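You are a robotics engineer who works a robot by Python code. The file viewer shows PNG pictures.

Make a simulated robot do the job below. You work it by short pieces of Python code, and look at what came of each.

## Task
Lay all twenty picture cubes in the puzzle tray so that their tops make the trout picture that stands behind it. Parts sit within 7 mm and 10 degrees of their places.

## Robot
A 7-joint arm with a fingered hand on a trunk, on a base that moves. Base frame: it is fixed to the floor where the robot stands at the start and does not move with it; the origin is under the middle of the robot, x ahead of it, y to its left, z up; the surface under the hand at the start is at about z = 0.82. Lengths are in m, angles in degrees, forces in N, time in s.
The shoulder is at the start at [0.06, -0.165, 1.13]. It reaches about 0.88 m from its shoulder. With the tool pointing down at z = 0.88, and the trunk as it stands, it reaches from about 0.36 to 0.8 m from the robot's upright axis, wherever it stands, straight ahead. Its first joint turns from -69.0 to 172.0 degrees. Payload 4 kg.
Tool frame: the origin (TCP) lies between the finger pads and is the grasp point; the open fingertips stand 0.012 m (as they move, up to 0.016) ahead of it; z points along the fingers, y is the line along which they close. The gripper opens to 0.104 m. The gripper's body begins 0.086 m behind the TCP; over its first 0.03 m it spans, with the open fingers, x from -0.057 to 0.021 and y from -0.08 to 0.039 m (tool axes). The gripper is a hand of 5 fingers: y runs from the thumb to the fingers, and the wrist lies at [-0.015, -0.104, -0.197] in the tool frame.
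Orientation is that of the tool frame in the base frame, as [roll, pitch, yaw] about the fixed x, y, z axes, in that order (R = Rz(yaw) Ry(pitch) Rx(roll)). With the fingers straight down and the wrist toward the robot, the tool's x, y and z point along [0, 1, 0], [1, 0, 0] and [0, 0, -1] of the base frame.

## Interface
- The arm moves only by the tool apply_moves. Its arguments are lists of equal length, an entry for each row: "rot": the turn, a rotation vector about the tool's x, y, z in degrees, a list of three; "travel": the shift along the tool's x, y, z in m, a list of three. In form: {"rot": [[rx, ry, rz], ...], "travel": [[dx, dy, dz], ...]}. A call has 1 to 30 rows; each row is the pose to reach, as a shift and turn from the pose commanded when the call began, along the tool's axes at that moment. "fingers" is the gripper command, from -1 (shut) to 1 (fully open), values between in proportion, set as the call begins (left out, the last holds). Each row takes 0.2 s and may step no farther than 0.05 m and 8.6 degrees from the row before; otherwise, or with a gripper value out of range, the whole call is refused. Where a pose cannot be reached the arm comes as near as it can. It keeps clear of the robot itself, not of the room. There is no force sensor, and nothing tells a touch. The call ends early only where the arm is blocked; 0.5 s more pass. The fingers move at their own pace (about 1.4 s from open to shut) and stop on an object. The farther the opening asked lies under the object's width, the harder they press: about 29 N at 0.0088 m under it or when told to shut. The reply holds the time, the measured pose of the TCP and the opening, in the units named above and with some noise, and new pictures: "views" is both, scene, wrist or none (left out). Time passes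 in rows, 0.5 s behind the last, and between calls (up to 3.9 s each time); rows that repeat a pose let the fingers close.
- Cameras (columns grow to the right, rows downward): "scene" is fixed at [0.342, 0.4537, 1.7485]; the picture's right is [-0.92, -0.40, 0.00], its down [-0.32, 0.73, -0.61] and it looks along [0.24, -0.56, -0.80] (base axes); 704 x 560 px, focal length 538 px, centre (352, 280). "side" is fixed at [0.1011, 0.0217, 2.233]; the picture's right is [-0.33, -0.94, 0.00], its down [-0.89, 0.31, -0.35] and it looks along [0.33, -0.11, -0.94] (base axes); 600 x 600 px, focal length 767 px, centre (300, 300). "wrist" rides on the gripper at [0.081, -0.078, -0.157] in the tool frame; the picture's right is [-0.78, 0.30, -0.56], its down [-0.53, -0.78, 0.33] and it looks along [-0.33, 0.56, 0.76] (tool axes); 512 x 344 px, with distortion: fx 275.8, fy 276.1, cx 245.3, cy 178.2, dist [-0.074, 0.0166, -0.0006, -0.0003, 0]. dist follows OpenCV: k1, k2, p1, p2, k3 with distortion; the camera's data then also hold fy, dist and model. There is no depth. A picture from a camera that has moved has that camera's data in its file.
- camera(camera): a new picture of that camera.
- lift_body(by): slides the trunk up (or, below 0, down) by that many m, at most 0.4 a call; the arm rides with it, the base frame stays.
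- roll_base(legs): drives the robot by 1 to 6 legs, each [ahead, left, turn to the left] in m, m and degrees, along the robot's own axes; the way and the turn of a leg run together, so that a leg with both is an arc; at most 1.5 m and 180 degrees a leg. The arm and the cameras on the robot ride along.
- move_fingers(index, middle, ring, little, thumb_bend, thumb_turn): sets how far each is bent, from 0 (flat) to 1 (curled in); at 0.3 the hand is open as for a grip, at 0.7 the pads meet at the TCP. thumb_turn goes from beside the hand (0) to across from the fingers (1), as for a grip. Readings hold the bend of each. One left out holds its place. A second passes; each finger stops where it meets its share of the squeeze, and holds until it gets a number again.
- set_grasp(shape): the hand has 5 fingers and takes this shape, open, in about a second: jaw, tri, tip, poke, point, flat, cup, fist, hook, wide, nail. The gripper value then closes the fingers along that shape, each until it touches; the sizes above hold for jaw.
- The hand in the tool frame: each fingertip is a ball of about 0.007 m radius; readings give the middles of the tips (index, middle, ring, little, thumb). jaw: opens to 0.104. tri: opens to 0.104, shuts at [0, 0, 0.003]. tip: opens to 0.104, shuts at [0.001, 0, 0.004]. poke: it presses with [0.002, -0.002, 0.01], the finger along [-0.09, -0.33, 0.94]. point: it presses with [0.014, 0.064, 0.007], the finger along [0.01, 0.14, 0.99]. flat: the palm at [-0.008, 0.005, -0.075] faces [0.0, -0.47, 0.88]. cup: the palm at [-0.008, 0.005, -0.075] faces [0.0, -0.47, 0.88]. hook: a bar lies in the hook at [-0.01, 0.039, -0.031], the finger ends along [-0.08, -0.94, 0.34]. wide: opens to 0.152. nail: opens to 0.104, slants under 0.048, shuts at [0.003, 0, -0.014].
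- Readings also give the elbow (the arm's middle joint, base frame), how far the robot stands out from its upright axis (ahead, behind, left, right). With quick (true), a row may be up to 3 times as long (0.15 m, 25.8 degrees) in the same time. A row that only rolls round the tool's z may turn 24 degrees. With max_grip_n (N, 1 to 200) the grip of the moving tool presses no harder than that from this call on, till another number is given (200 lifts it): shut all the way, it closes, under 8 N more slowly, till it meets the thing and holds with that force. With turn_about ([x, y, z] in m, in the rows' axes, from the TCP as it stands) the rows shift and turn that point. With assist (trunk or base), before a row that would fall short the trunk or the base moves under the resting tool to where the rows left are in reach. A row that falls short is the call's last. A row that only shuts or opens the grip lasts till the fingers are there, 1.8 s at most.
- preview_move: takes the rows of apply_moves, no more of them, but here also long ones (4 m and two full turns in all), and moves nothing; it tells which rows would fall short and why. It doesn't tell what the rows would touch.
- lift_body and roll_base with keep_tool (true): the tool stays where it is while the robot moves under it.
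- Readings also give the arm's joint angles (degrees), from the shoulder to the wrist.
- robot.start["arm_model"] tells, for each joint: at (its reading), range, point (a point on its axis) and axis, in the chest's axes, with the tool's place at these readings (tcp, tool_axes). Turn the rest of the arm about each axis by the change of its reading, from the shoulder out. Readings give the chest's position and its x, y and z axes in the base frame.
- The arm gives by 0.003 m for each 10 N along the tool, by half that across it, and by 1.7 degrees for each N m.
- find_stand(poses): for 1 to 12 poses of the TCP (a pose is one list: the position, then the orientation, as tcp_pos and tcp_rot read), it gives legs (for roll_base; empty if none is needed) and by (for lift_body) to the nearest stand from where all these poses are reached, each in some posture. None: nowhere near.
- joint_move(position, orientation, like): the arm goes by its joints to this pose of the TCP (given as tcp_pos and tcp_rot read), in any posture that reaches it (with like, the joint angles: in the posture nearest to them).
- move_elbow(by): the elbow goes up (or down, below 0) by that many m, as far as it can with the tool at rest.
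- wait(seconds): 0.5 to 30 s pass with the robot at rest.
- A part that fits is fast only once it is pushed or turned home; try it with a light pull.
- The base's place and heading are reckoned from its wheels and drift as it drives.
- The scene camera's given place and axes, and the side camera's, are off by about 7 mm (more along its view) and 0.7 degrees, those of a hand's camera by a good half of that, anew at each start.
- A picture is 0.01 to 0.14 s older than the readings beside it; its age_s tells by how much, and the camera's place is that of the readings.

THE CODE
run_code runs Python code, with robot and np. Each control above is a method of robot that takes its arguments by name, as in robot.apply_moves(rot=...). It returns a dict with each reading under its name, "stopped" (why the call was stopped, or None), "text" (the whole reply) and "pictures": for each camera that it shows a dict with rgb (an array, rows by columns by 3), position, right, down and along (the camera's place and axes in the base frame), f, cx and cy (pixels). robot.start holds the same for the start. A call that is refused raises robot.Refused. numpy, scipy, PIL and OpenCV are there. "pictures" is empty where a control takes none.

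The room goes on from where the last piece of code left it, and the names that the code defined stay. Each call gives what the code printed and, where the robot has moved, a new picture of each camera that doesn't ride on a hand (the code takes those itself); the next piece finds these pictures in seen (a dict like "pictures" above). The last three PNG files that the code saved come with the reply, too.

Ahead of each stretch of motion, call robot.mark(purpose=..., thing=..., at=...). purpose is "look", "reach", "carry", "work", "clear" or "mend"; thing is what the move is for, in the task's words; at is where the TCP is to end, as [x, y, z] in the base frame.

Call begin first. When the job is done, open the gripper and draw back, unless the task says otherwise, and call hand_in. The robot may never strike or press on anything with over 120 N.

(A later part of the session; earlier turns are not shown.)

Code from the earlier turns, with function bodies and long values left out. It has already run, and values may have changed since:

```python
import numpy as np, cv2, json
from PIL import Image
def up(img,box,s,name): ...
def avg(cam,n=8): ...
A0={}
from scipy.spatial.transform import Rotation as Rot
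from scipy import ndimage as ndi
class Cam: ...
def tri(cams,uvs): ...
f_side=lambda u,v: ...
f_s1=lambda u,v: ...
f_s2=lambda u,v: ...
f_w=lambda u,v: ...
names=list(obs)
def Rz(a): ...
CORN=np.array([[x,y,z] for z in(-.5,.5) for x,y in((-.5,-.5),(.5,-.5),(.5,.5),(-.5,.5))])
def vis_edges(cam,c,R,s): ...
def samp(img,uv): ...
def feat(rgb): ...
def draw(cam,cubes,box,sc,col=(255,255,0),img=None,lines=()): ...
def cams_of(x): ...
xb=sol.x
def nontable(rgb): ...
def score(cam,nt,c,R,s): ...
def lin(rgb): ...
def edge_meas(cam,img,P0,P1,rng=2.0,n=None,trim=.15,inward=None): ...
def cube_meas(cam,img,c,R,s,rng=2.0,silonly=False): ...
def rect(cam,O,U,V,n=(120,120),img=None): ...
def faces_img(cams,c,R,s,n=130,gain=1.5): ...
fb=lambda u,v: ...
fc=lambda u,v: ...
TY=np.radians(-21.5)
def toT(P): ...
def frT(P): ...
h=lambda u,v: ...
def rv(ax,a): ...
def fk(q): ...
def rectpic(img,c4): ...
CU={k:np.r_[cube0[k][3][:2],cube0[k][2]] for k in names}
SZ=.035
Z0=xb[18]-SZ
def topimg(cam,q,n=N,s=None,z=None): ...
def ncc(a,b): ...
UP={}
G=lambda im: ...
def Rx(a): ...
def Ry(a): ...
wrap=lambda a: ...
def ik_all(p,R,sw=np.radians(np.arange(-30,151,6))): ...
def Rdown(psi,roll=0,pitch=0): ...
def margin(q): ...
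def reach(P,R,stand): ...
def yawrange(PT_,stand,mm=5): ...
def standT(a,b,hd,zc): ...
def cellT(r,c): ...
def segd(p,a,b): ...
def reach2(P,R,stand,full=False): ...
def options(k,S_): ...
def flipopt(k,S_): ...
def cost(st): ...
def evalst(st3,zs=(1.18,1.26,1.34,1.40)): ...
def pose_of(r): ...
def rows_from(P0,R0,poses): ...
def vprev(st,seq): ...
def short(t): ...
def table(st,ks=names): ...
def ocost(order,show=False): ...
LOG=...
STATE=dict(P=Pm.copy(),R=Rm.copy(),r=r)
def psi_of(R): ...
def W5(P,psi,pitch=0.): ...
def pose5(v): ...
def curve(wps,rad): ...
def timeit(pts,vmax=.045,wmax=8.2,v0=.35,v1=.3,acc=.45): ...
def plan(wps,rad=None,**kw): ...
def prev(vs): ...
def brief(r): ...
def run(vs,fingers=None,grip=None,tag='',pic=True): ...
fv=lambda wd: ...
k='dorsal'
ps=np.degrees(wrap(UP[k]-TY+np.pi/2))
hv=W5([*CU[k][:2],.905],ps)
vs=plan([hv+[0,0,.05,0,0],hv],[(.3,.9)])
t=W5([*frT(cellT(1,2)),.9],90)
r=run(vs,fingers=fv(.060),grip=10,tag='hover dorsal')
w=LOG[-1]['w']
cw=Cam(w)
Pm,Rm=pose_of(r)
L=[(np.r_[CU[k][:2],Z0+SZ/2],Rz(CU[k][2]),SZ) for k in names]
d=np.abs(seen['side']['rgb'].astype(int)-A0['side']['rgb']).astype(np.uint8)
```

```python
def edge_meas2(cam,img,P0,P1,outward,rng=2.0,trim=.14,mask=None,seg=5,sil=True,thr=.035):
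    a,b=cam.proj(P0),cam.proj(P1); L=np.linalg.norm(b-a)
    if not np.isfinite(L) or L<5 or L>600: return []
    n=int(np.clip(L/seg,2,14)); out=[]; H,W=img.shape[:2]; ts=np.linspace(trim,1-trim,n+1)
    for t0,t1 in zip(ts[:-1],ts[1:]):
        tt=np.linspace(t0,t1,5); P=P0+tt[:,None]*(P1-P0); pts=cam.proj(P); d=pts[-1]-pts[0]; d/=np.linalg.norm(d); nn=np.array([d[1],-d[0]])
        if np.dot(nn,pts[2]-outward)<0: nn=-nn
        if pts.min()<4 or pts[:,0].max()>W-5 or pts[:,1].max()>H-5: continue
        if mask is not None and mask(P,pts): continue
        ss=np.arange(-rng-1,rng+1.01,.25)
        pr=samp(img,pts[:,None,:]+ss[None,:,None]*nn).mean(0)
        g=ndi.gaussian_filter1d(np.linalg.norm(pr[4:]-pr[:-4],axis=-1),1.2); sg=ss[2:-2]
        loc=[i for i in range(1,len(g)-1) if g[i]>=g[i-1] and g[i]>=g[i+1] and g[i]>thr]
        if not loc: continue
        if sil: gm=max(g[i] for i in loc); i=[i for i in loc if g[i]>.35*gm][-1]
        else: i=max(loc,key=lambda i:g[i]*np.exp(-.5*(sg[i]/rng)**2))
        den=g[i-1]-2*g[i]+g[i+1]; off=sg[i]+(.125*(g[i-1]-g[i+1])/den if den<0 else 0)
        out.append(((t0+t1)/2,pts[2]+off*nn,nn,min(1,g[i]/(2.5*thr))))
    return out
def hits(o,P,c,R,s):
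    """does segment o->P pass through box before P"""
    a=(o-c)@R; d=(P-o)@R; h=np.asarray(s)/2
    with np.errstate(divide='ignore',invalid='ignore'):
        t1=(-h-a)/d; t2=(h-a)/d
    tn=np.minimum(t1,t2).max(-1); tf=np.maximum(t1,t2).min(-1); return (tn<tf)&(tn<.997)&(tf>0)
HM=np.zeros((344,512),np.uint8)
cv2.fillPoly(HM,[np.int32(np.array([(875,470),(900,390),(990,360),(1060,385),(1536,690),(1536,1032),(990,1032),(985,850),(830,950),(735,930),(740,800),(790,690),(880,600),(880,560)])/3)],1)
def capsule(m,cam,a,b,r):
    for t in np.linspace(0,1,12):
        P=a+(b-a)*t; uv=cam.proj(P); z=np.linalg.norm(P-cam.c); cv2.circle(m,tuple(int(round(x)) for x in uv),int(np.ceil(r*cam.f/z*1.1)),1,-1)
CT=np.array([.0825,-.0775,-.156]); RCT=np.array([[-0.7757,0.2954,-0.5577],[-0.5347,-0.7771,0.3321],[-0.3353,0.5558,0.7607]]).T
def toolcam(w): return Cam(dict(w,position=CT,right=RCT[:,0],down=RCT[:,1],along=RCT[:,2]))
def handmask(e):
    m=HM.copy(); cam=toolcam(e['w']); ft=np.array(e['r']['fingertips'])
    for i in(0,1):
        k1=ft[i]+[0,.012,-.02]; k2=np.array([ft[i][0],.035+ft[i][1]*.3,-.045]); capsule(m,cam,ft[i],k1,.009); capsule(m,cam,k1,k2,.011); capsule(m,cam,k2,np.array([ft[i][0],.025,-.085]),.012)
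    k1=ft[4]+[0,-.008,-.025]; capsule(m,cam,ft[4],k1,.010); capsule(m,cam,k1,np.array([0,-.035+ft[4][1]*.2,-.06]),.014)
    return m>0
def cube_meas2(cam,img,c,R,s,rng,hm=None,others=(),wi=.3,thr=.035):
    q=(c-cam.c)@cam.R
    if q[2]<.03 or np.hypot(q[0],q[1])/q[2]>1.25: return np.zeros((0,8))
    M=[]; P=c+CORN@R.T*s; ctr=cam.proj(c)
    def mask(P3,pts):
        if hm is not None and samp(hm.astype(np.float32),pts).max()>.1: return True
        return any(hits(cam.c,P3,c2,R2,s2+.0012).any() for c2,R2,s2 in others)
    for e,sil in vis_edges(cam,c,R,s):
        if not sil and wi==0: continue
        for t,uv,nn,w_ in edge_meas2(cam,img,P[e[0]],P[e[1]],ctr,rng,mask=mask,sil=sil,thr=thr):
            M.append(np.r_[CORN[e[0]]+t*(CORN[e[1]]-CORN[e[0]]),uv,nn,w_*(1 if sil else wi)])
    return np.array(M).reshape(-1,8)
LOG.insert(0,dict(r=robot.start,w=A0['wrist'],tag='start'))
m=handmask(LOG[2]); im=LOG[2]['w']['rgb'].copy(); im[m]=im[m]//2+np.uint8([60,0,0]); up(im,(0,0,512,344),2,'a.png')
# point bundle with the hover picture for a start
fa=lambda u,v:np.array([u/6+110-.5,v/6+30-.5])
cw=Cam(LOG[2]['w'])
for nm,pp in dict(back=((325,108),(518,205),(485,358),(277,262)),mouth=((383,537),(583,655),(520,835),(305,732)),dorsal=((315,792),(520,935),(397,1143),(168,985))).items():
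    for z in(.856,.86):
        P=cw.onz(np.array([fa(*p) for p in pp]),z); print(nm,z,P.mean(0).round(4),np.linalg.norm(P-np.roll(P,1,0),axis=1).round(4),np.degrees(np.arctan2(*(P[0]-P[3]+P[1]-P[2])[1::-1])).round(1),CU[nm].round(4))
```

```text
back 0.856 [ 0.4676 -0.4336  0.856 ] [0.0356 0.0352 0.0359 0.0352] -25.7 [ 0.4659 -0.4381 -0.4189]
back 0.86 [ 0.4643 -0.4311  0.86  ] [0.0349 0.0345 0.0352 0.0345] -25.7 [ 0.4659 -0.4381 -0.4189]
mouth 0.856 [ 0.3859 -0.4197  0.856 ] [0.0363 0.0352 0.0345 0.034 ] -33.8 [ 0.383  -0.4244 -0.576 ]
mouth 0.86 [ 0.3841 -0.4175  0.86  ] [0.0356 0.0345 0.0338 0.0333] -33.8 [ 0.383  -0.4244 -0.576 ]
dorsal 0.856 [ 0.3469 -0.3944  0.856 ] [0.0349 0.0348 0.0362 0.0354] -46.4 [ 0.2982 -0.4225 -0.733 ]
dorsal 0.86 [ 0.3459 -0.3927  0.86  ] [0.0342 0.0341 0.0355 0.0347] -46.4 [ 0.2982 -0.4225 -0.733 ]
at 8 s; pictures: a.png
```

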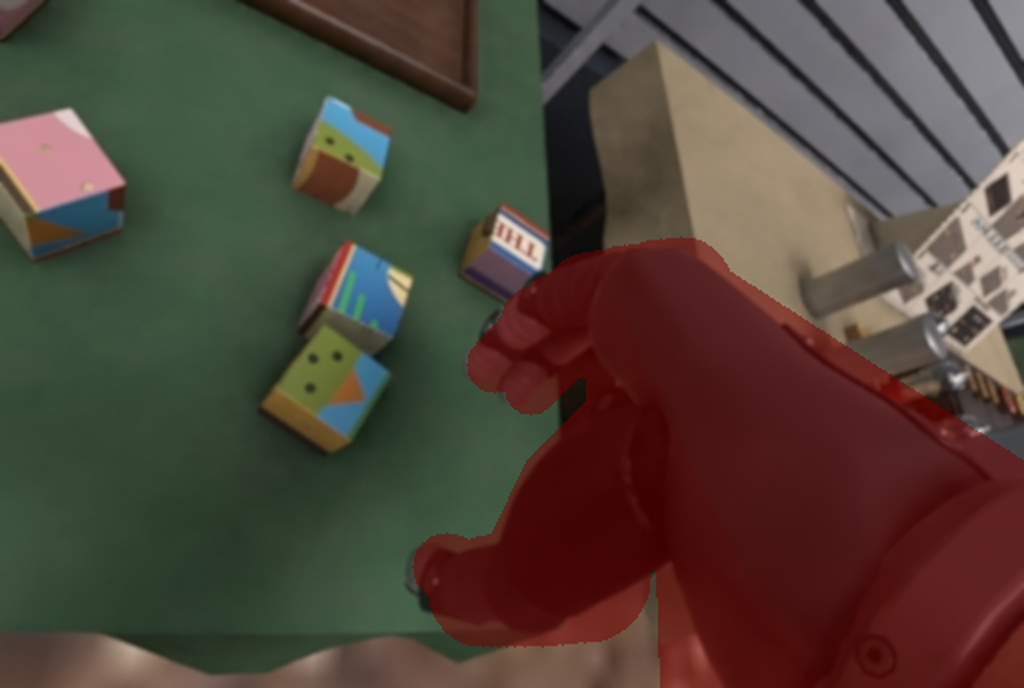

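```python
from scipy.sparse import lil_matrix
class Par:
    def __init__(s): s.v={}; s.pri={}
    def add(s,k,v,mu=None,sd=None):
        s.v[k]=np.array(v,float).ravel()
        if sd is not None: s.pri[k]=(np.array(v if mu is None else mu,float).ravel().copy(),np.array(sd,float).ravel())
B=Par()
B.add('side',xb[:6],np.zeros(6),[.007,.007,.01,.009,.009,.009]); B.add('scene',xb[6:12],np.zeros(6),[.007,.007,.01,.009,.009,.009])
B.add('he',np.zeros(6),sd=[.003,.003,.004,.0045,.0045,.0045]); B.add('z0',[.821],sd=[.01]); B.add('s',[.035],sd=[.002])
B.add('tray',[.640,-.486,TY],sd=[.02,.02,.05]); B.add('td',[.146,.182,.004,.162,.198,.014],sd=[.01,.01,.003,.01,.01,.005])
for k in names: B.add('c:'+k,np.r_[CU[k][:2]+[.002,.004],UP.get(k,CU[k][2])],sd=[.03,.03,.3])
B.add('c:dorsal2',[.3469,-.3944,np.radians(-136.4)],sd=[.03,.03,.3])
VIEWS=[]
def addview(kind,p,cubes,e=None,sd=None,tray=True):
    i=len(VIEWS); V=dict(kind=kind,p=p,img=lin(p['rgb']),cubes=list(cubes),hm=handmask(e) if e else None,i=i,tray=tray,e=e,meas=[]); VIEWS.append(V)
    if kind=='wrist': B.add(f'v{i}',np.zeros(6),sd=sd or [.0008]*3+[.002]*3)
    return V
def vcam(V,v=None):
    v=v or B.v
    if V['kind']!='wrist': return Cam(V['p'],v[V['kind']])
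    return Cam(V['p'],v['he']+v[f"v{V['i']}"])
def cpose(k,v=None):
    v=v or B.v; q=v['c:'+k]; s=v['s'][0]; return np.r_[q[:2],v['z0'][0]+s/2+(v['td'][2] if k.endswith('@') else 0)],Rz(q[2]),s
def traypts(M,v=None):
    v=v or B.v; t=v['tray']; d=v['td']; kind=M[:,2].astype(int)
    hx=np.choose(kind,[d[0]/2,d[3]/2,d[3]/2-.001]); hy=np.choose(kind,[d[1]/2,d[4]/2,d[4]/2-.001]); z=np.choose(kind,[d[2],0,d[5]-.001])
    return np.c_[M[:,0]*hx,M[:,1]*hy,z]@Rz(t[2]).T+[t[0],t[1],v['z0'][0]]
SQ=np.array([[-1,-1],[1,-1],[1,1],[-1,1.]])
def tray_edges(cam):
    t=B.v['tray']; out=[]
    for i in range(4):
        a,b=SQ[i],SQ[(i+1)%4]; n=Rz(t[2])@np.r_[(a+b)/2,0]
        for kind in range(3):
            P=traypts(np.array([np.r_[a,kind],np.r_[b,kind]])); d=cam.c-P.mean(0); f=d@n/d[2]
            if (kind==0 and f<-.2) or (kind==1 and f>.08) or (kind==2 and f<-.05): out.append((a,b,kind,P))
    return out
def measure(V,rng,wi=.25):
    cam=vcam(V); V['meas']=[]; cp={k:cpose(k) for k in V['cubes']}
    for k,(c,R,s) in cp.items():
        oth=[o for k2,o in cp.items() if k2!=k and np.linalg.norm(o[0]-c)<.12]
        M=cube_meas2(cam,V['img'],c,R,s,rng,V['hm'],oth,wi if V['kind']=='wrist' else 0)
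        if len(M)>3: V['meas'].append((k,M))
    if V['tray']:
        M=[]; ctr=cam.proj(np.r_[B.v['tray'][:2],.825])
        def mask(P3,pts):
            q=(P3-cam.c)@cam.R
            if q[:,2].min()<.03 or (np.hypot(q[:,0],q[:,1])/q[:,2]).max()>1.25: return True
            if V['hm'] is not None and samp(V['hm'].astype(np.float32),pts).max()>.1: return True
            return any(hits(cam.c,P3,c2,R2,s2+.004).any() for c2,R2,s2 in cp.values())
        for a,b,kind,P in tray_edges(cam):
            for t,uv,nn,w_ in edge_meas2(cam,V['img'],P[0],P[1],ctr,min(rng,2.5) if kind==0 else rng,trim=.08,mask=mask,seg=9,sil=False,thr=.015):
                M.append(np.r_[a+t*(b-a),kind,uv,nn,w_*[.6,.8,.5][kind]])
        if len(M)>3: V['meas'].append(('tray',np.array(M)))
def vres(V,v):
    cam=vcam(V,v); out=[]
    for k,M in V['meas']:
        if k=='tray': P=traypts(M,v)
        else: c,R,s=cpose(k,v); P=c+M[:,:3]@R.T*s
        out.append(((cam.proj(P)-M[:,3:5])*M[:,5:7]).sum(1)*M[:,7]/(.35 if V['kind']=='wrist' else .6))
    return np.concatenate(out) if out else np.zeros(0)
def vdeps(V): return {'z0','s','td','tray',*( ['he',f"v{V['i']}"] if V['kind']=='wrist' else [V['kind']]),*['c:'+k for k,_ in V['meas'] if k!='tray']}
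def solve(views,free=None,iters=4):
    dep=[vdeps(V) for V in views]; keys=[k for k in B.v if any(k in d for d in dep) and (free is None or k in free)]
    off=np.r_[0,np.cumsum([len(B.v[k]) for k in keys])]; n=off[-1]
    for it in range(iters):
        H=np.zeros((n,n)); g=np.zeros(n)
        for V,d in zip(views,dep):
            r0=vres(V,B.v)
            if not len(r0): continue
            cols=[];J=[]
            for k,o in zip(keys,off):
                if k not in d: continue
                for j in range(len(B.v[k])):
                    B.v[k][j]+=1e-6; J.append((vres(V,B.v)-r0)/1e-6); B.v[k][j]-=1e-6; cols.append(o+j)
            if not cols: continue
            J=np.array(J).T; w_=1/(1+(r0/1.5)**2); H[np.ix_(cols,cols)]+=J.T@(J*w_[:,None]); g[cols]+=J.T@(w_*r0)
        for k,o in zip(keys,off):
            mu,sd=B.pri[k]; ix=np.arange(o,o+len(mu)); H[ix,ix]+=1/sd**2; g[ix]+=(B.v[k]-mu)/sd**2
        dx=-np.linalg.solve(H,g)
        for k,o in zip(keys,off): B.v[k]+=dx[o:o+len(B.v[k])]
    sd=np.sqrt(np.diag(np.linalg.inv(H))); return {k:sd[o:o+len(B.v[k])] for k,o in zip(keys,off)}
def overlay(V,box=None,sc=3,extra=()):
    cam=vcam(V); H,W=V['img'].shape[:2]
    ln=[tuple(P) for a,b,kind,P in tray_edges(cam) if ((P-cam.c)@cam.R)[:,2].min()>.05] if V['tray'] else []
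    box=box or (0,0,W,H); im=draw(cam,[cpose(k) for k in V['cubes']]+list(extra),box,sc,lines=ln)
    for k,M in V['meas']:
        for uv in M[:,3:5]: cv2.circle(im,tuple(np.int32(((uv-box[:2]+.5)*sc-.5).round())),1,(255,0,0),-1)
    return im
now=[k for k in names if k!='dorsal']+['dorsal2']
addview('side',A0['side'],names); addview('scene',A0['scene'],names)
addview('wrist',LOG[0]['w'],names,LOG[0],sd=[.004]*3+[.003]*3); addview('wrist',LOG[1]['w'],now,LOG[1]); addview('wrist',LOG[2]['w'],now,LOG[2])
# start values for the fixed cameras after the shift of the cubes
for c,V in zip(('side','scene'),VIEWS): B.v[c][:3]+=Cam(V['p']).R.T@np.array([.002,.004,0])
for rng_ in(4,3,2.5,2,1.5,1.5):
    for V in VIEWS: measure(V,min(rng_,2) if V['kind']!='wrist' else rng_)
    sd=solve(VIEWS)
    print(rng_,[round(np.median(np.abs(vres(V,B.v))),2) for V in VIEWS],B.v['z0'].round(4),B.v['s'].round(4))
for k in('he','z0','s','tray','td','v2','v3','v4','side','scene','c:dorsal2','c:mouth'): print(k,(B.v[k]*1000).round(1),(sd[k]*1000).round(1))
Image.fromarray(overlay(VIEWS[4],(0,0,320,260),4)).save('a.png'); Image.fromarray(overlay(VIEWS[3],(0,60,280,344),4)).save('b.png'); Image.fromarray(overlay(VIEWS[1],(285,145,560,300),5)).save('c.png')
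```

```text
4 [np.float64(0.33), np.float64(0.35), np.float64(0.63), np.float64(0.83), np.float64(0.56)] [0.8194] [0.0351]
3 [np.float64(0.31), np.float64(0.32), np.float64(0.51), np.float64(0.55), np.float64(0.49)] [0.82] [0.0352]
2.5 [np.float64(0.31), np.float64(0.32), np.float64(0.49), np.float64(0.46), np.float64(0.48)] [0.8197] [0.0352]
2 [np.float64(0.34), np.float64(0.32), np.float64(0.44), np.float64(0.35), np.float64(0.44)] [0.8195] [0.0352]
1.5 [np.float64(0.31), np.float64(0.32), np.float64(0.43), np.float64(0.35), np.float64(0.44)] [0.8193] [0.0353]
1.5 [np.float64(0.3), np.float64(0.29), np.float64(0.41), np.float64(0.36), np.float64(0.44)] [0.8192] [0.0353]
he [ 3.3  0.1  2.7  1.8 -0.7  5.1] [2.1 1.9 2.7 2.4 2.1 2.8]
z0 [819.2] [3.5]
s [35.3] [0.1]
tray [ 641.2 -487.7 -371. ] [2.4 2.3 4.5]
td [151.8 187.3   6.6 158.6 196.1  14.6] [2.1 1.3 1.3 1.2 1.1 1.3]
v2 [-1.7  2.2 -0.1  1.   0.   1.7] [1.3 1.3 1.1 1.8 1.9 1.5]
v3 [-0.1 -0.1  0.5  1.  -0.3  1.1] [0.7 0.8 0.7 1.6 1.6 1.5]
v4 [ 0.4 -0.  -0.4 -1.1  0.2 -0.9] [0.7 0.8 0.8 1.6 1.7 1.5]
side [ 0.6  1.3  3.2 -2.7 -4.8  1.9] [3.8 3.9 4.3 2.7 2.6 3.2]
scene [ -2.7  10.4 -14.    4.4 -12.5  -3.4] [3.1 2.9 3.8 1.8 2.6 2.9]
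c:dorsal2 [  346.9  -399.2 -2382.5] [1.9 1.9 7.8]
c:mouth [ 386.5 -424.6 -598.7] [2.  2.  8.4]
at 8 s; pictures: a.png, b.png, c.png
```

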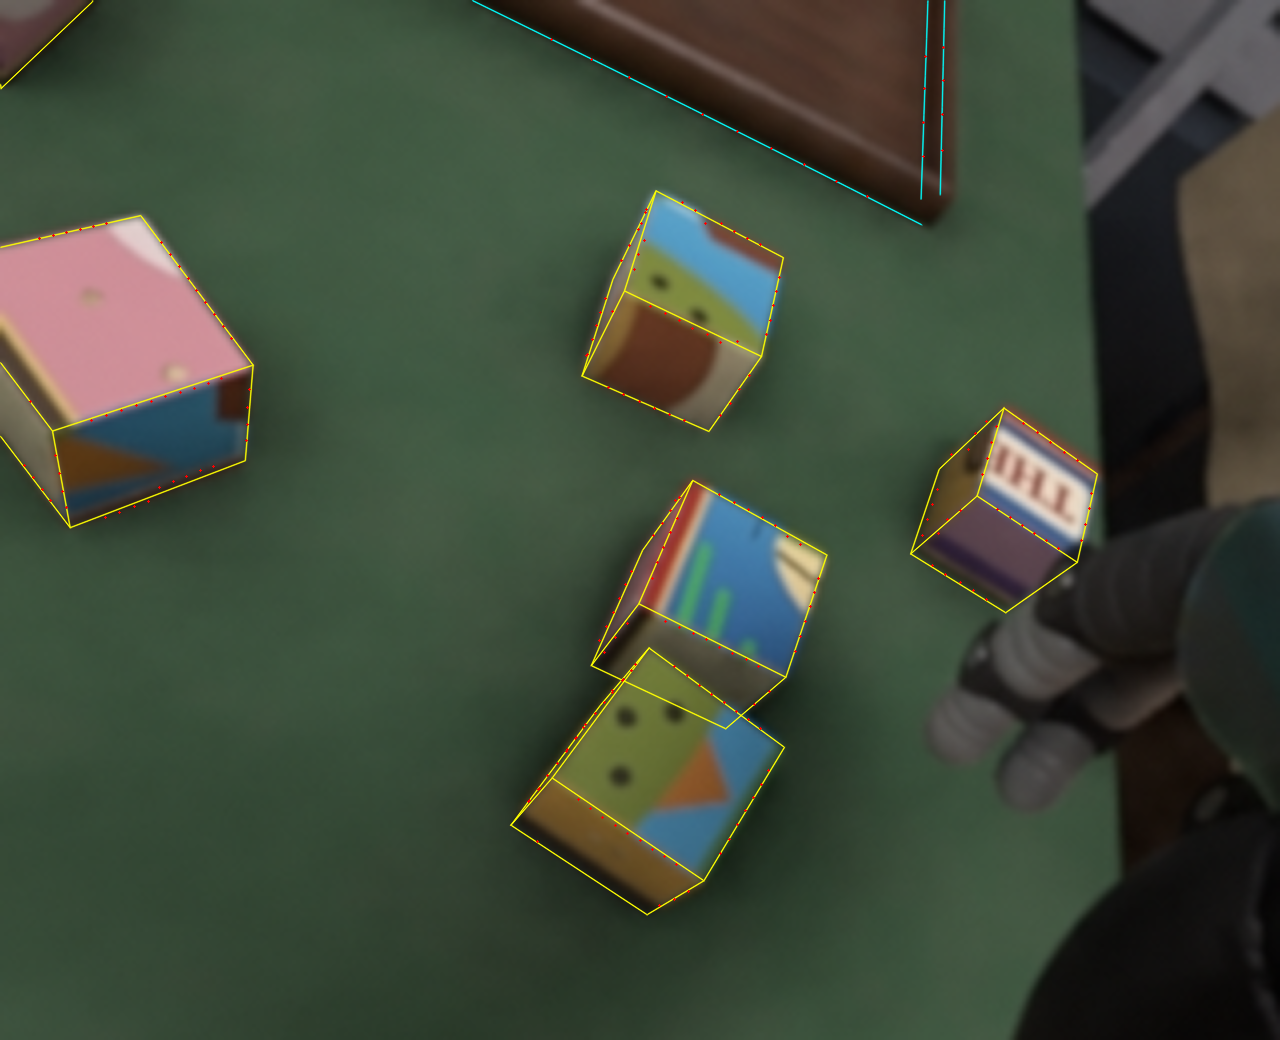

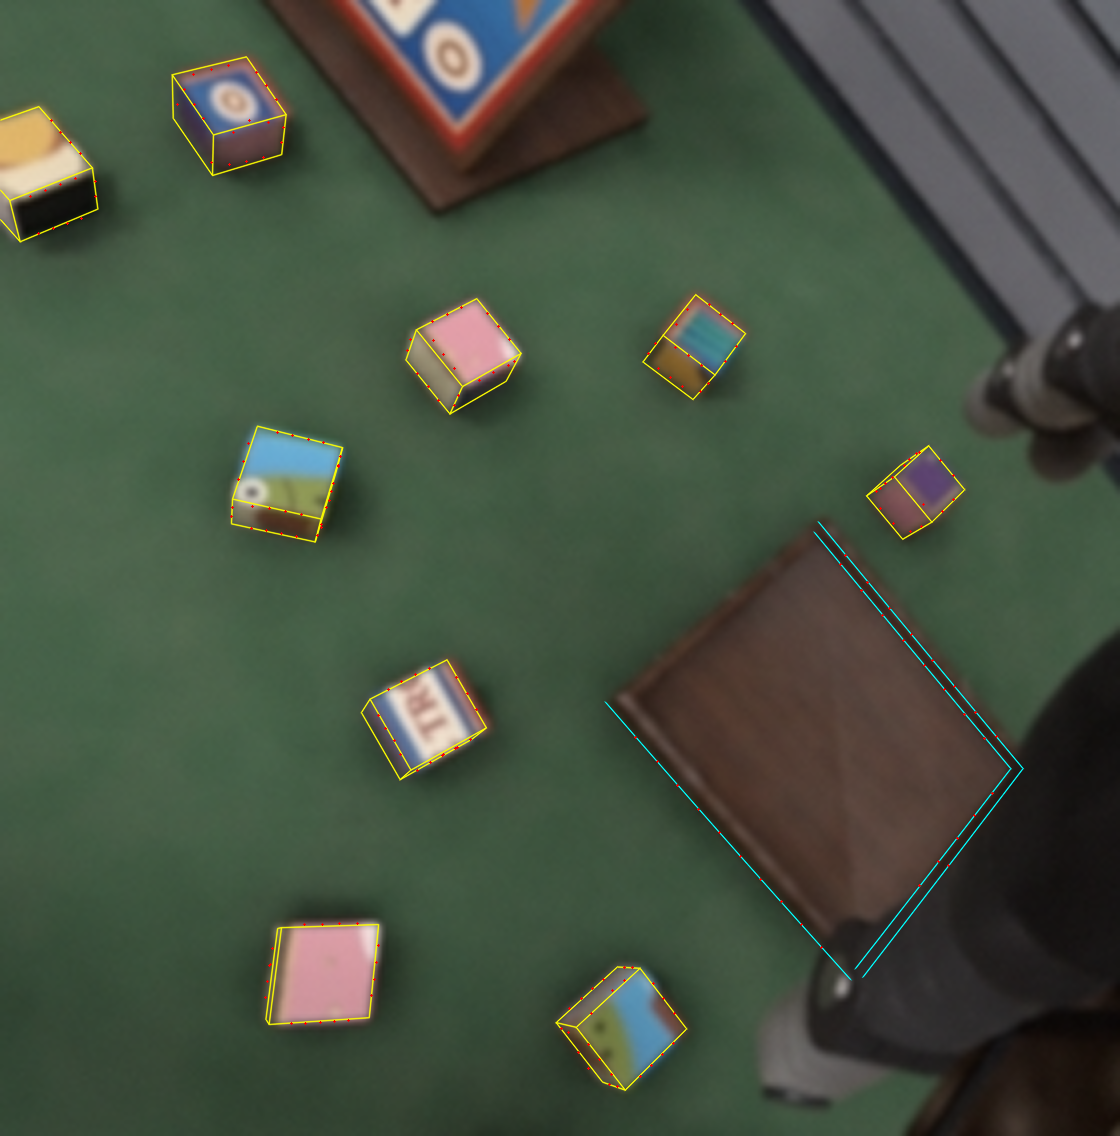

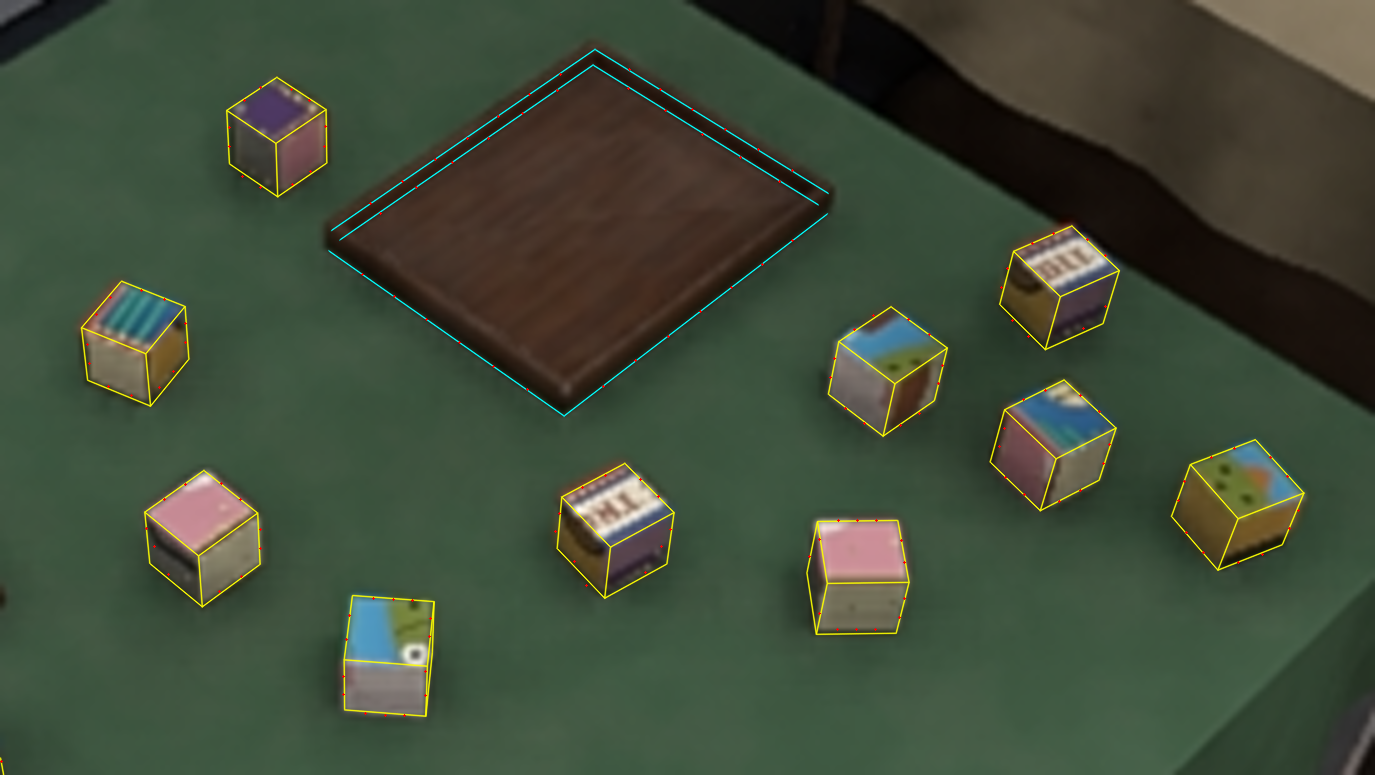

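```python
def chroma(rgb):
    f=rgb.astype(np.float32); return (((f[...,0]-f[...,1])/(f.sum(-1)/3+25))*.25)[...,None]
def measure(V,rng,wi=.25):
    cam=vcam(V); V['meas']=[]; cp={k:cpose(k) for k in V['cubes']}; ex=V.get('extra',[])
    if 'chr' not in V: V['chr']=chroma(V['p']['rgb'])
    for k,(c,R,s) in cp.items():
        oth=[o for k2,o in cp.items() if k2!=k and np.linalg.norm(o[0]-c)<.12]+ex
        M=cube_meas2(cam,V['img'],c,R,s,rng,V['hm'],oth,wi if V['kind']=='wrist' else 0)
        if len(M)>3: V['meas'].append((k,M))
    if V['tray']:
        M=[]; ctr=cam.proj(np.r_[B.v['tray'][:2],.825])
        def mask(P3,pts):
            q=(P3-cam.c)@cam.R
            if q[:,2].min()<.03 or (np.hypot(q[:,0],q[:,1])/q[:,2]).max()>1.25: return True
            if V['hm'] is not None and samp(V['hm'].astype(np.float32),pts).max()>.1: return True
            return any(hits(cam.c,P3,c2,R2,s2+.004).any() for c2,R2,s2 in list(cp.values())+ex)
        for a,b,kind,P in tray_edges(cam):
            for t,uv,nn,w_ in edge_meas2(cam,V['chr'] if kind==2 else V['img'],P[0],P[1],ctr,min(rng,2.5) if kind==0 else rng,trim=.08,mask=mask,seg=9,sil=False,thr=.015 if kind<2 else .01):
                M.append(np.r_[a+t*(b-a),kind,uv,nn,w_*[.6,.8,.5][kind]])
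        if len(M)>3: V['meas'].append(('tray',np.array(M)))
B.v['td'][:]=[.146,.182,.004,.162,.198,.015]
for rng_ in(3,2.5,2,1.5,1.5):
    for V in VIEWS: measure(V,min(rng_,2) if V['kind']!='wrist' else rng_)
    sd=solve(VIEWS)
for k in('he','z0','s','tray','td','c:dorsal2'): print(k,(B.v[k]*1000).round(1),(sd[k]*1000).round(1))
def tipsim(V,box=(180,130,300,320),sc=6):
    cam=vcam(V); Pm,Rm=pose_of(V['e']['r']); im=draw(cam,[],box,sc)
    for f in np.array(V['e']['r']['fingertips'])[[0,1,4]]:
        P=Pm+Rm@f; d=P-cam.c; u=np.cross(d,[0,0,1.]); u/=np.linalg.norm(u); v=np.cross(d,u); v/=np.linalg.norm(v); a=np.linspace(0,2*np.pi,40)[:,None]
        uv=cam.proj(P+.007*(np.cos(a)*u+np.sin(a)*v)); cv2.polylines(im,[np.int32((((uv-box[:2]+.5)*sc-.5)*16).round())],True,(255,255,0),1,cv2.LINE_AA,4)
    return im
Image.fromarray(np.hstack([tipsim(VIEWS[4],(170,130,300,344),5),tipsim(VIEWS[3],(170,130,300,344),5)])).save('a.png')
Image.fromarray(overlay(VIEWS[3],(130,170,280,320),7)).save('b.png')
def seqprev(wps,dz=0):
    vs=[]; last=STATE['v']
    for x in wps:
        n=int(max(abs(x[3]-last[3]),abs(x[4]-last[4]))//45+1); vs+=[last+(x-last)*i/n for i in range(1,n+1)]; last=x
    return short(prev([v-[0,0,dz,0,0] for v in vs]))
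c=B.v['c:dorsal2']; ps=np.degrees(c[2]-TY); t=frT(cellT(1,2))
for dz in(0,.05,.1):
    print(dz,seqprev([W5([*c[:2],.905],ps),W5([*c[:2],.85],ps),W5([*c[:2],.91],ps),W5([*t,.89],0),W5([*t,.85],0)],dz),
      seqprev([W5([*c[:2],.905],ps+180),W5([*c[:2],.85],ps+180),W5([*c[:2],.91],ps+180),W5([*t,.89],180),W5([*t,.85],180)],dz))
```

```text
he [ 3.3 -0.   2.6  1.5 -0.6  5.2] [2.1 1.9 2.7 2.4 2.1 2.8]
z0 [819.4] [3.5]
s [35.3] [0.1]
tray [ 642.5 -489.7 -371.8] [2.4 2.3 4.5]
td [149.1 186.2   5.5 162.9 198.9  18.8] [2.1 1.5 1.4 1.2 1.2 1.3]
c:dorsal2 [  346.9  -399.1 -2384.3] [1.9 1.9 7.9]
0 ok 8:j6
0.05 ok 7,8:the arm is stretched
0.1 ok 7,8:the arm is stretched
at 8 s; pictures: scene, side, a.png, b.png
```

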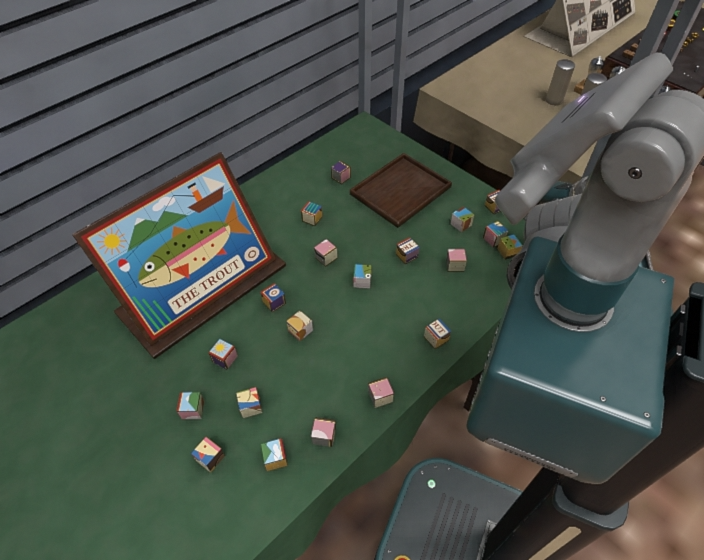

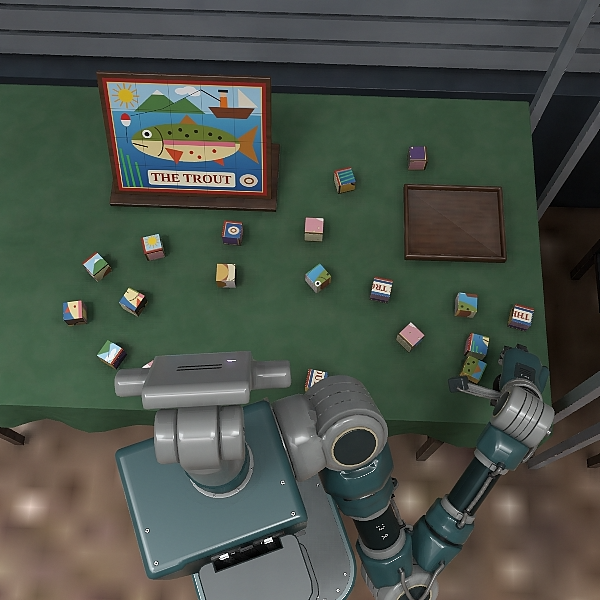

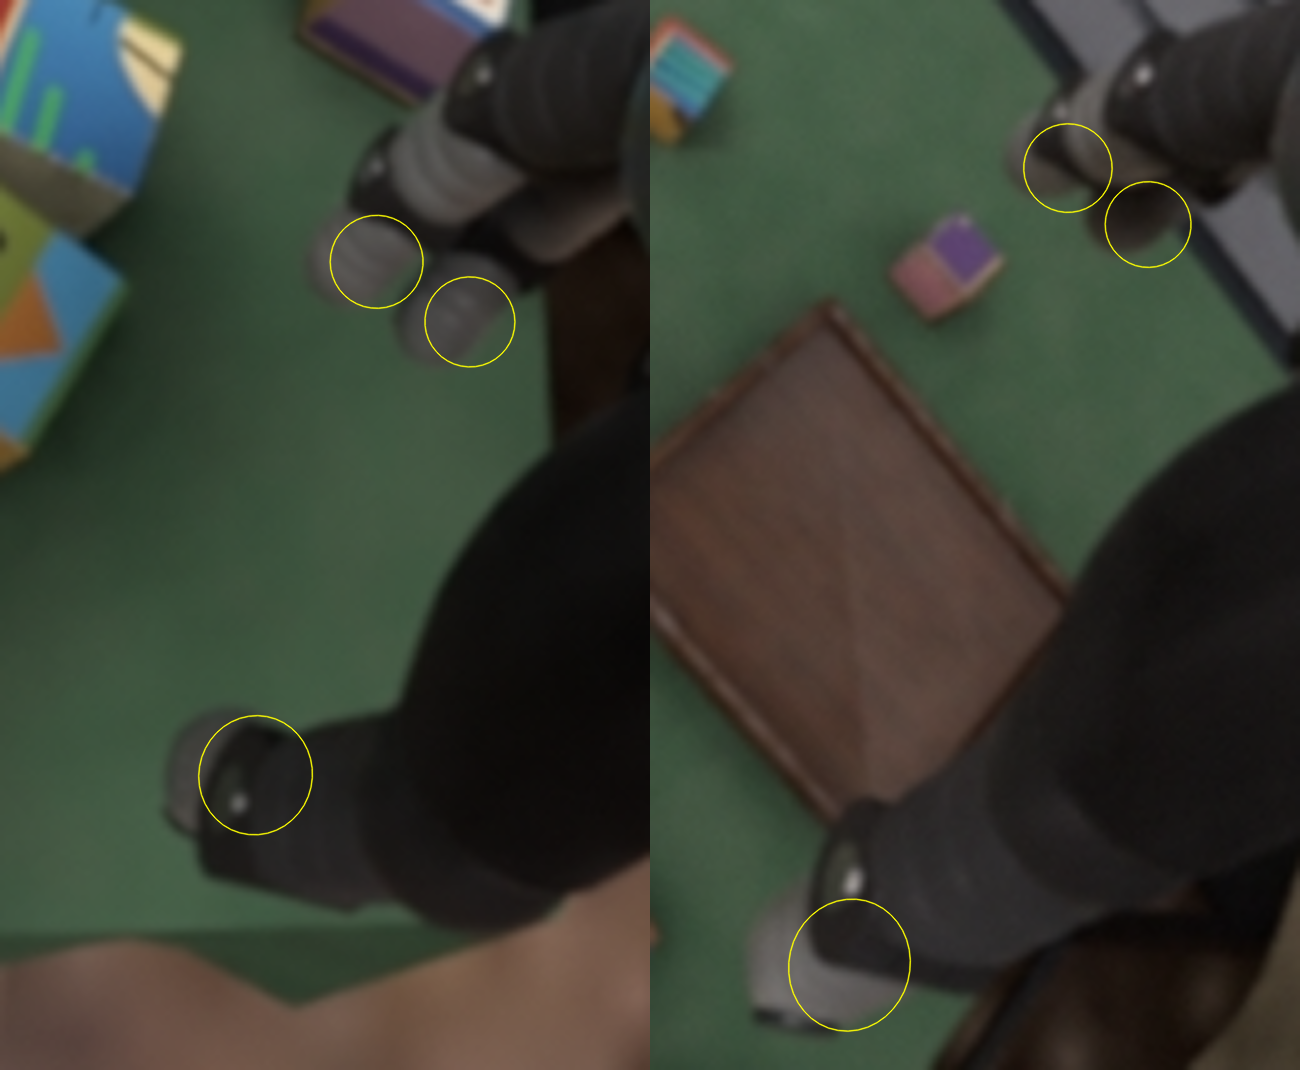

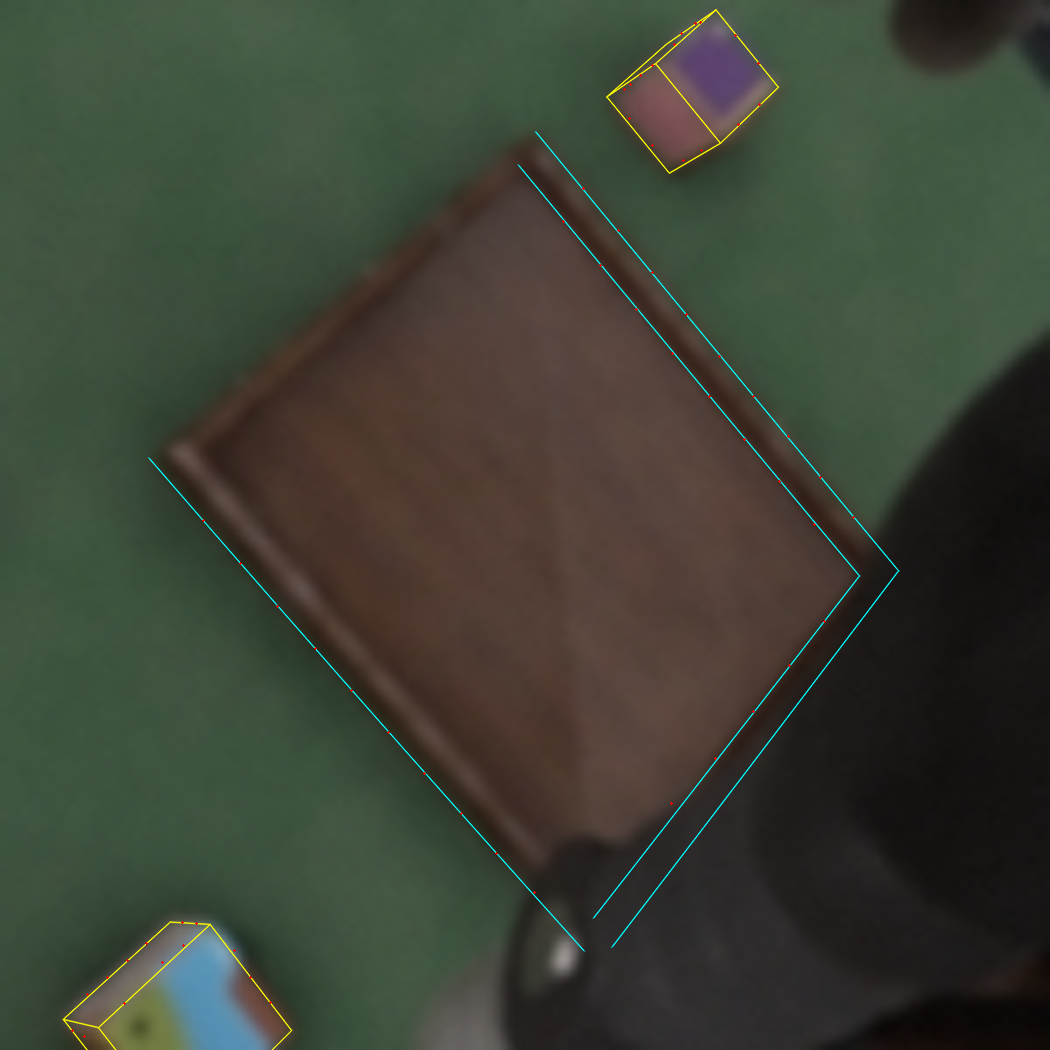

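```python
robot.mark(purpose='reach',thing='picture cube with the back fin',at=[float(c[0]),float(c[1]),0.85])
vs=plan([W5([*c[:2],.89],ps)]); print(len(vs),prev(vs))
r=run(vs,tag='hover dorsal2'); e=LOG[-1]
V=addview('wrist',e['w'],now,e)
def fit_new(V,rngs=(8,6,4,3,2,1.5)):
    for g in rngs: measure(V,g); solve([V],free=[f"v{V['i']}"],iters=2)
B.pri['v5']=(np.zeros(6),np.array([.003]*3+[.005]*3)); fit_new(V); B.pri['v5']=(np.zeros(6),np.array([.0008]*3+[.002]*3)); print(B.v['v5'])
for g in(2.5,2,1.5,1.5):
    sd=solve(VIEWS)
    for V_ in VIEWS: measure(V_,g if V_['kind']=='wrist' else 1.5)
def rep(*ks):
    for k in ks: print(k,(B.v[k]*1000).round(1),(sd[k]*1000).round(1) if k in sd else '')
rep('he','z0','s','tray','td','c:dorsal2','v3','v4','v5')
def camtool(V):
    cam=vcam(V); Pm,Rm=pose_of(V['e']['r']); c0=Cam(V['p']); return (Rm.T@(c0.c-Pm)*1000).round(1),np.degrees(Rot.from_matrix(RCT.T@Rm.T@c0.R).as_rotvec()).round(2),(Rm.T@(cam.c-Pm)*1000).round(1),np.degrees(Rot.from_matrix(RCT.T@Rm.T@cam.R).as_rotvec()).round(2)
for V_ in VIEWS[2:]: print(camtool(V_))
Image.fromarray(overlay(V)).save('a.png')
```

```text
13 every row is in reach
t 12.0 T[ 0.4675 -0.2432  0.8907] err mm [-1.6  1.   0.7] deg [ 0.1   0.3  -0.01] w 0.0595 q [3.4, -2.3, 60.2, 134.5, -44.8, -114.9, 49.5] elb [0.32 0.02 0.88] zc 1.22 
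[ 0.00203122  0.00449849 -0.00162588  0.00482216  0.00475782  0.00380787]
he [4.5 1.3 3.3 1.  1.5 7. ] [1.7 1.2 2.3 2.  2.  2.5]
z0 [818.] [3.2]
s [35.4] [0.1]
tray [ 641.8 -492.8 -372.6] [1.2 1.2 4.3]
td [149.5 186.9   5.7 163.  199.3  19.2] [2.1 1.4 1.4 1.2 1.1 1.3]
c:dorsal2 [  345.8  -401.6 -2388.8] [0.7 0.7 7. ]
v3 [-0.2  0.1 -0.1  0.1 -1.1  0.1] [0.7 0.7 0.7 1.5 1.6 1.4]
v4 [ 0.3 -0.4  0.5 -1.6  0.7 -1.8] [0.6 0.7 0.6 1.4 1.5 1.3]
v5 [ 0.4  0.3 -0.3  1.5  1.3  2.8] [0.7 0.7 0.7 1.6 1.8 1.4]
(array([  82.1,  -76.4, -156.1]), array([-0.07,  0.1 ,  0.03]), array([  76.8,  -77.3, -154.2]), array([0.01, 0.09, 0.46]))
(array([  83.3,  -77.1, -156.4]), array([-0.02,  0.01, -0.03]), array([  78.1,  -75.1, -155.8]), array([0.05, 0.03, 0.38]))
(array([  83.7,  -78.6, -155.2]), array([ 0.09, -0.1 ,  0.  ]), array([  78.2,  -75.7, -154.6]), array([0.06, 0.02, 0.3 ]))
(array([  82.7,  -79. , -154.9]), array([-0.  ,  0.07, -0.09]), array([  77. ,  -77.1, -154.8]), array([0.14, 0.23, 0.48]))
at 12 s; pictures: scene, side, a.png
```

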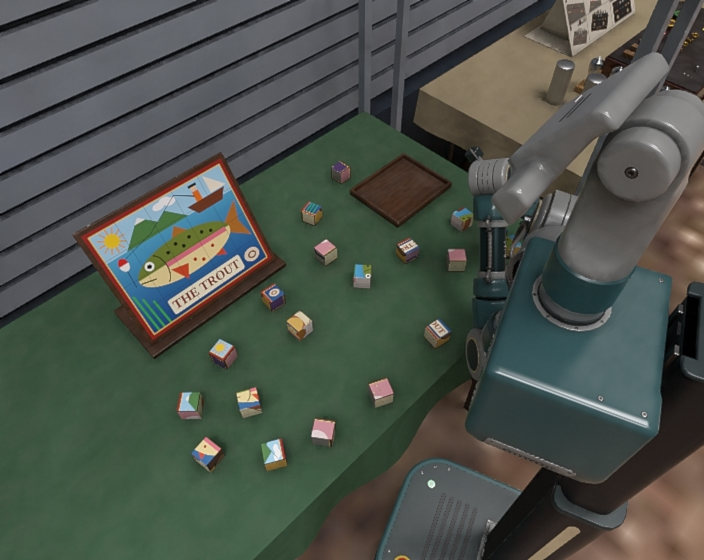

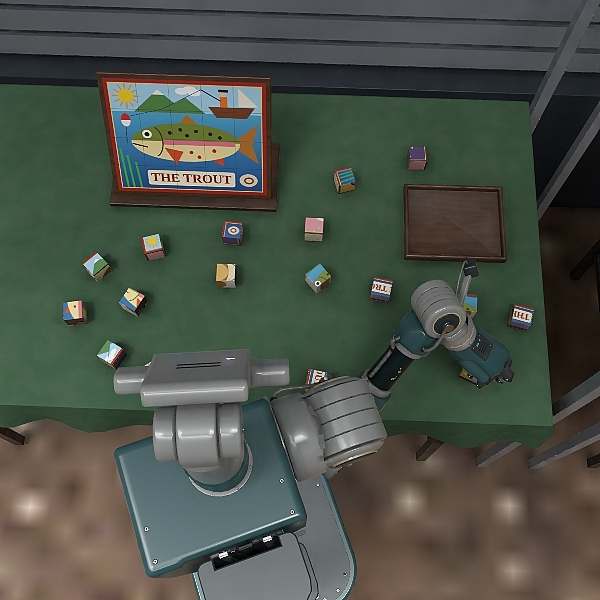

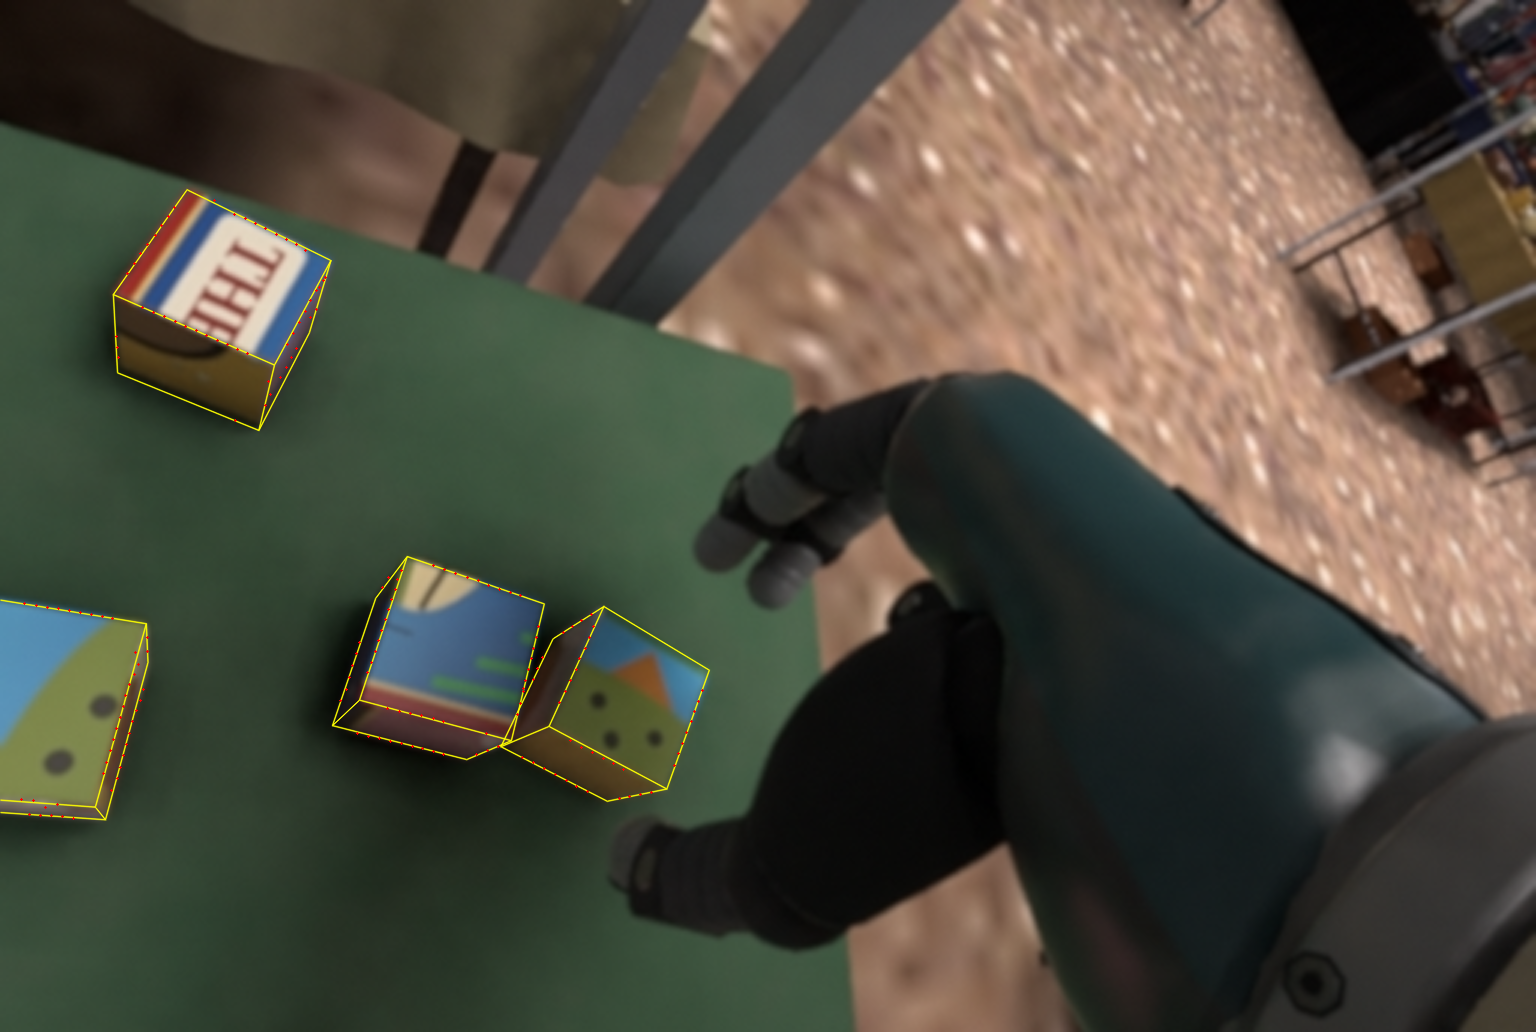

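```python
def update_he():
    global CTT,RCTT
    ps_=[];rs_=[]
    for V in VIEWS:
        if V['kind']=='wrist' and V['i']>2:
            cam=vcam(V); Pm,Rm=pose_of(V['e']['r']); ps_.append(Rm.T@(cam.c-Pm)); rs_.append(Rm.T@cam.R)
    CTT=np.mean(ps_,0); RCTT=Rot.from_matrix(np.array(rs_)).mean().as_matrix(); return (np.std(ps_,0)*1000).round(2)
def vtool(V):
    cam=vcam(V); R=cam.R@RCTT.T; return cam.c-R@CTT,R
update_he()
Pv,Rv=vtool(V); Pm0,Rm0=pose_of(STATE['r']); print('vision-reading',(Pv-Pm0)*1000,psi_of(Rv)-psi_of(Rm0))
r=robot.lift_body(by=0.08,keep_tool=True); brief(r); STATE['r']=r
e=dict(r=r,w=avg('wrist',3)[0],tag='after lift',v=STATE['v'].copy()); LOG.append(e); V=addview('wrist',e['w'],now,e); fit_new(V,(4,3,2,1.5)); rep('v6'); print(camtool(V))
Pv,Rv=vtool(V); print('vision-cmd',toT(Pv-STATE['P'])*1000,psi_of(Rv)-STATE['v'][3])
```

```text
vision-reading [-0.10628755  1.26571649 -0.01558655] -0.08171032365481778
t 13.8 T[ 0.4681 -0.2438  0.8897] err mm [-0.9  0.4 -0.3] deg [ 0.1   0.2  -0.01] w 0.0595 q [0.1, -10.0, 61.6, 126.0, -41.0, -101.3, 60.0] elb [0.28 0.06 0.96] zc 1.298 
v6 [-1.4  0.3  1.9  1.   0.5  1.2] 
(array([  80.4,  -79.2, -157.3]), array([ 0.  , -0.01,  0.05]), array([  75.4,  -76.6, -154.6]), array([0.12, 0.1 , 0.51]))
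vision-cmd [-2.77255124  1.89902693 -0.84626539] -0.06985525730979703
at 14 s; pictures: scene, side
```

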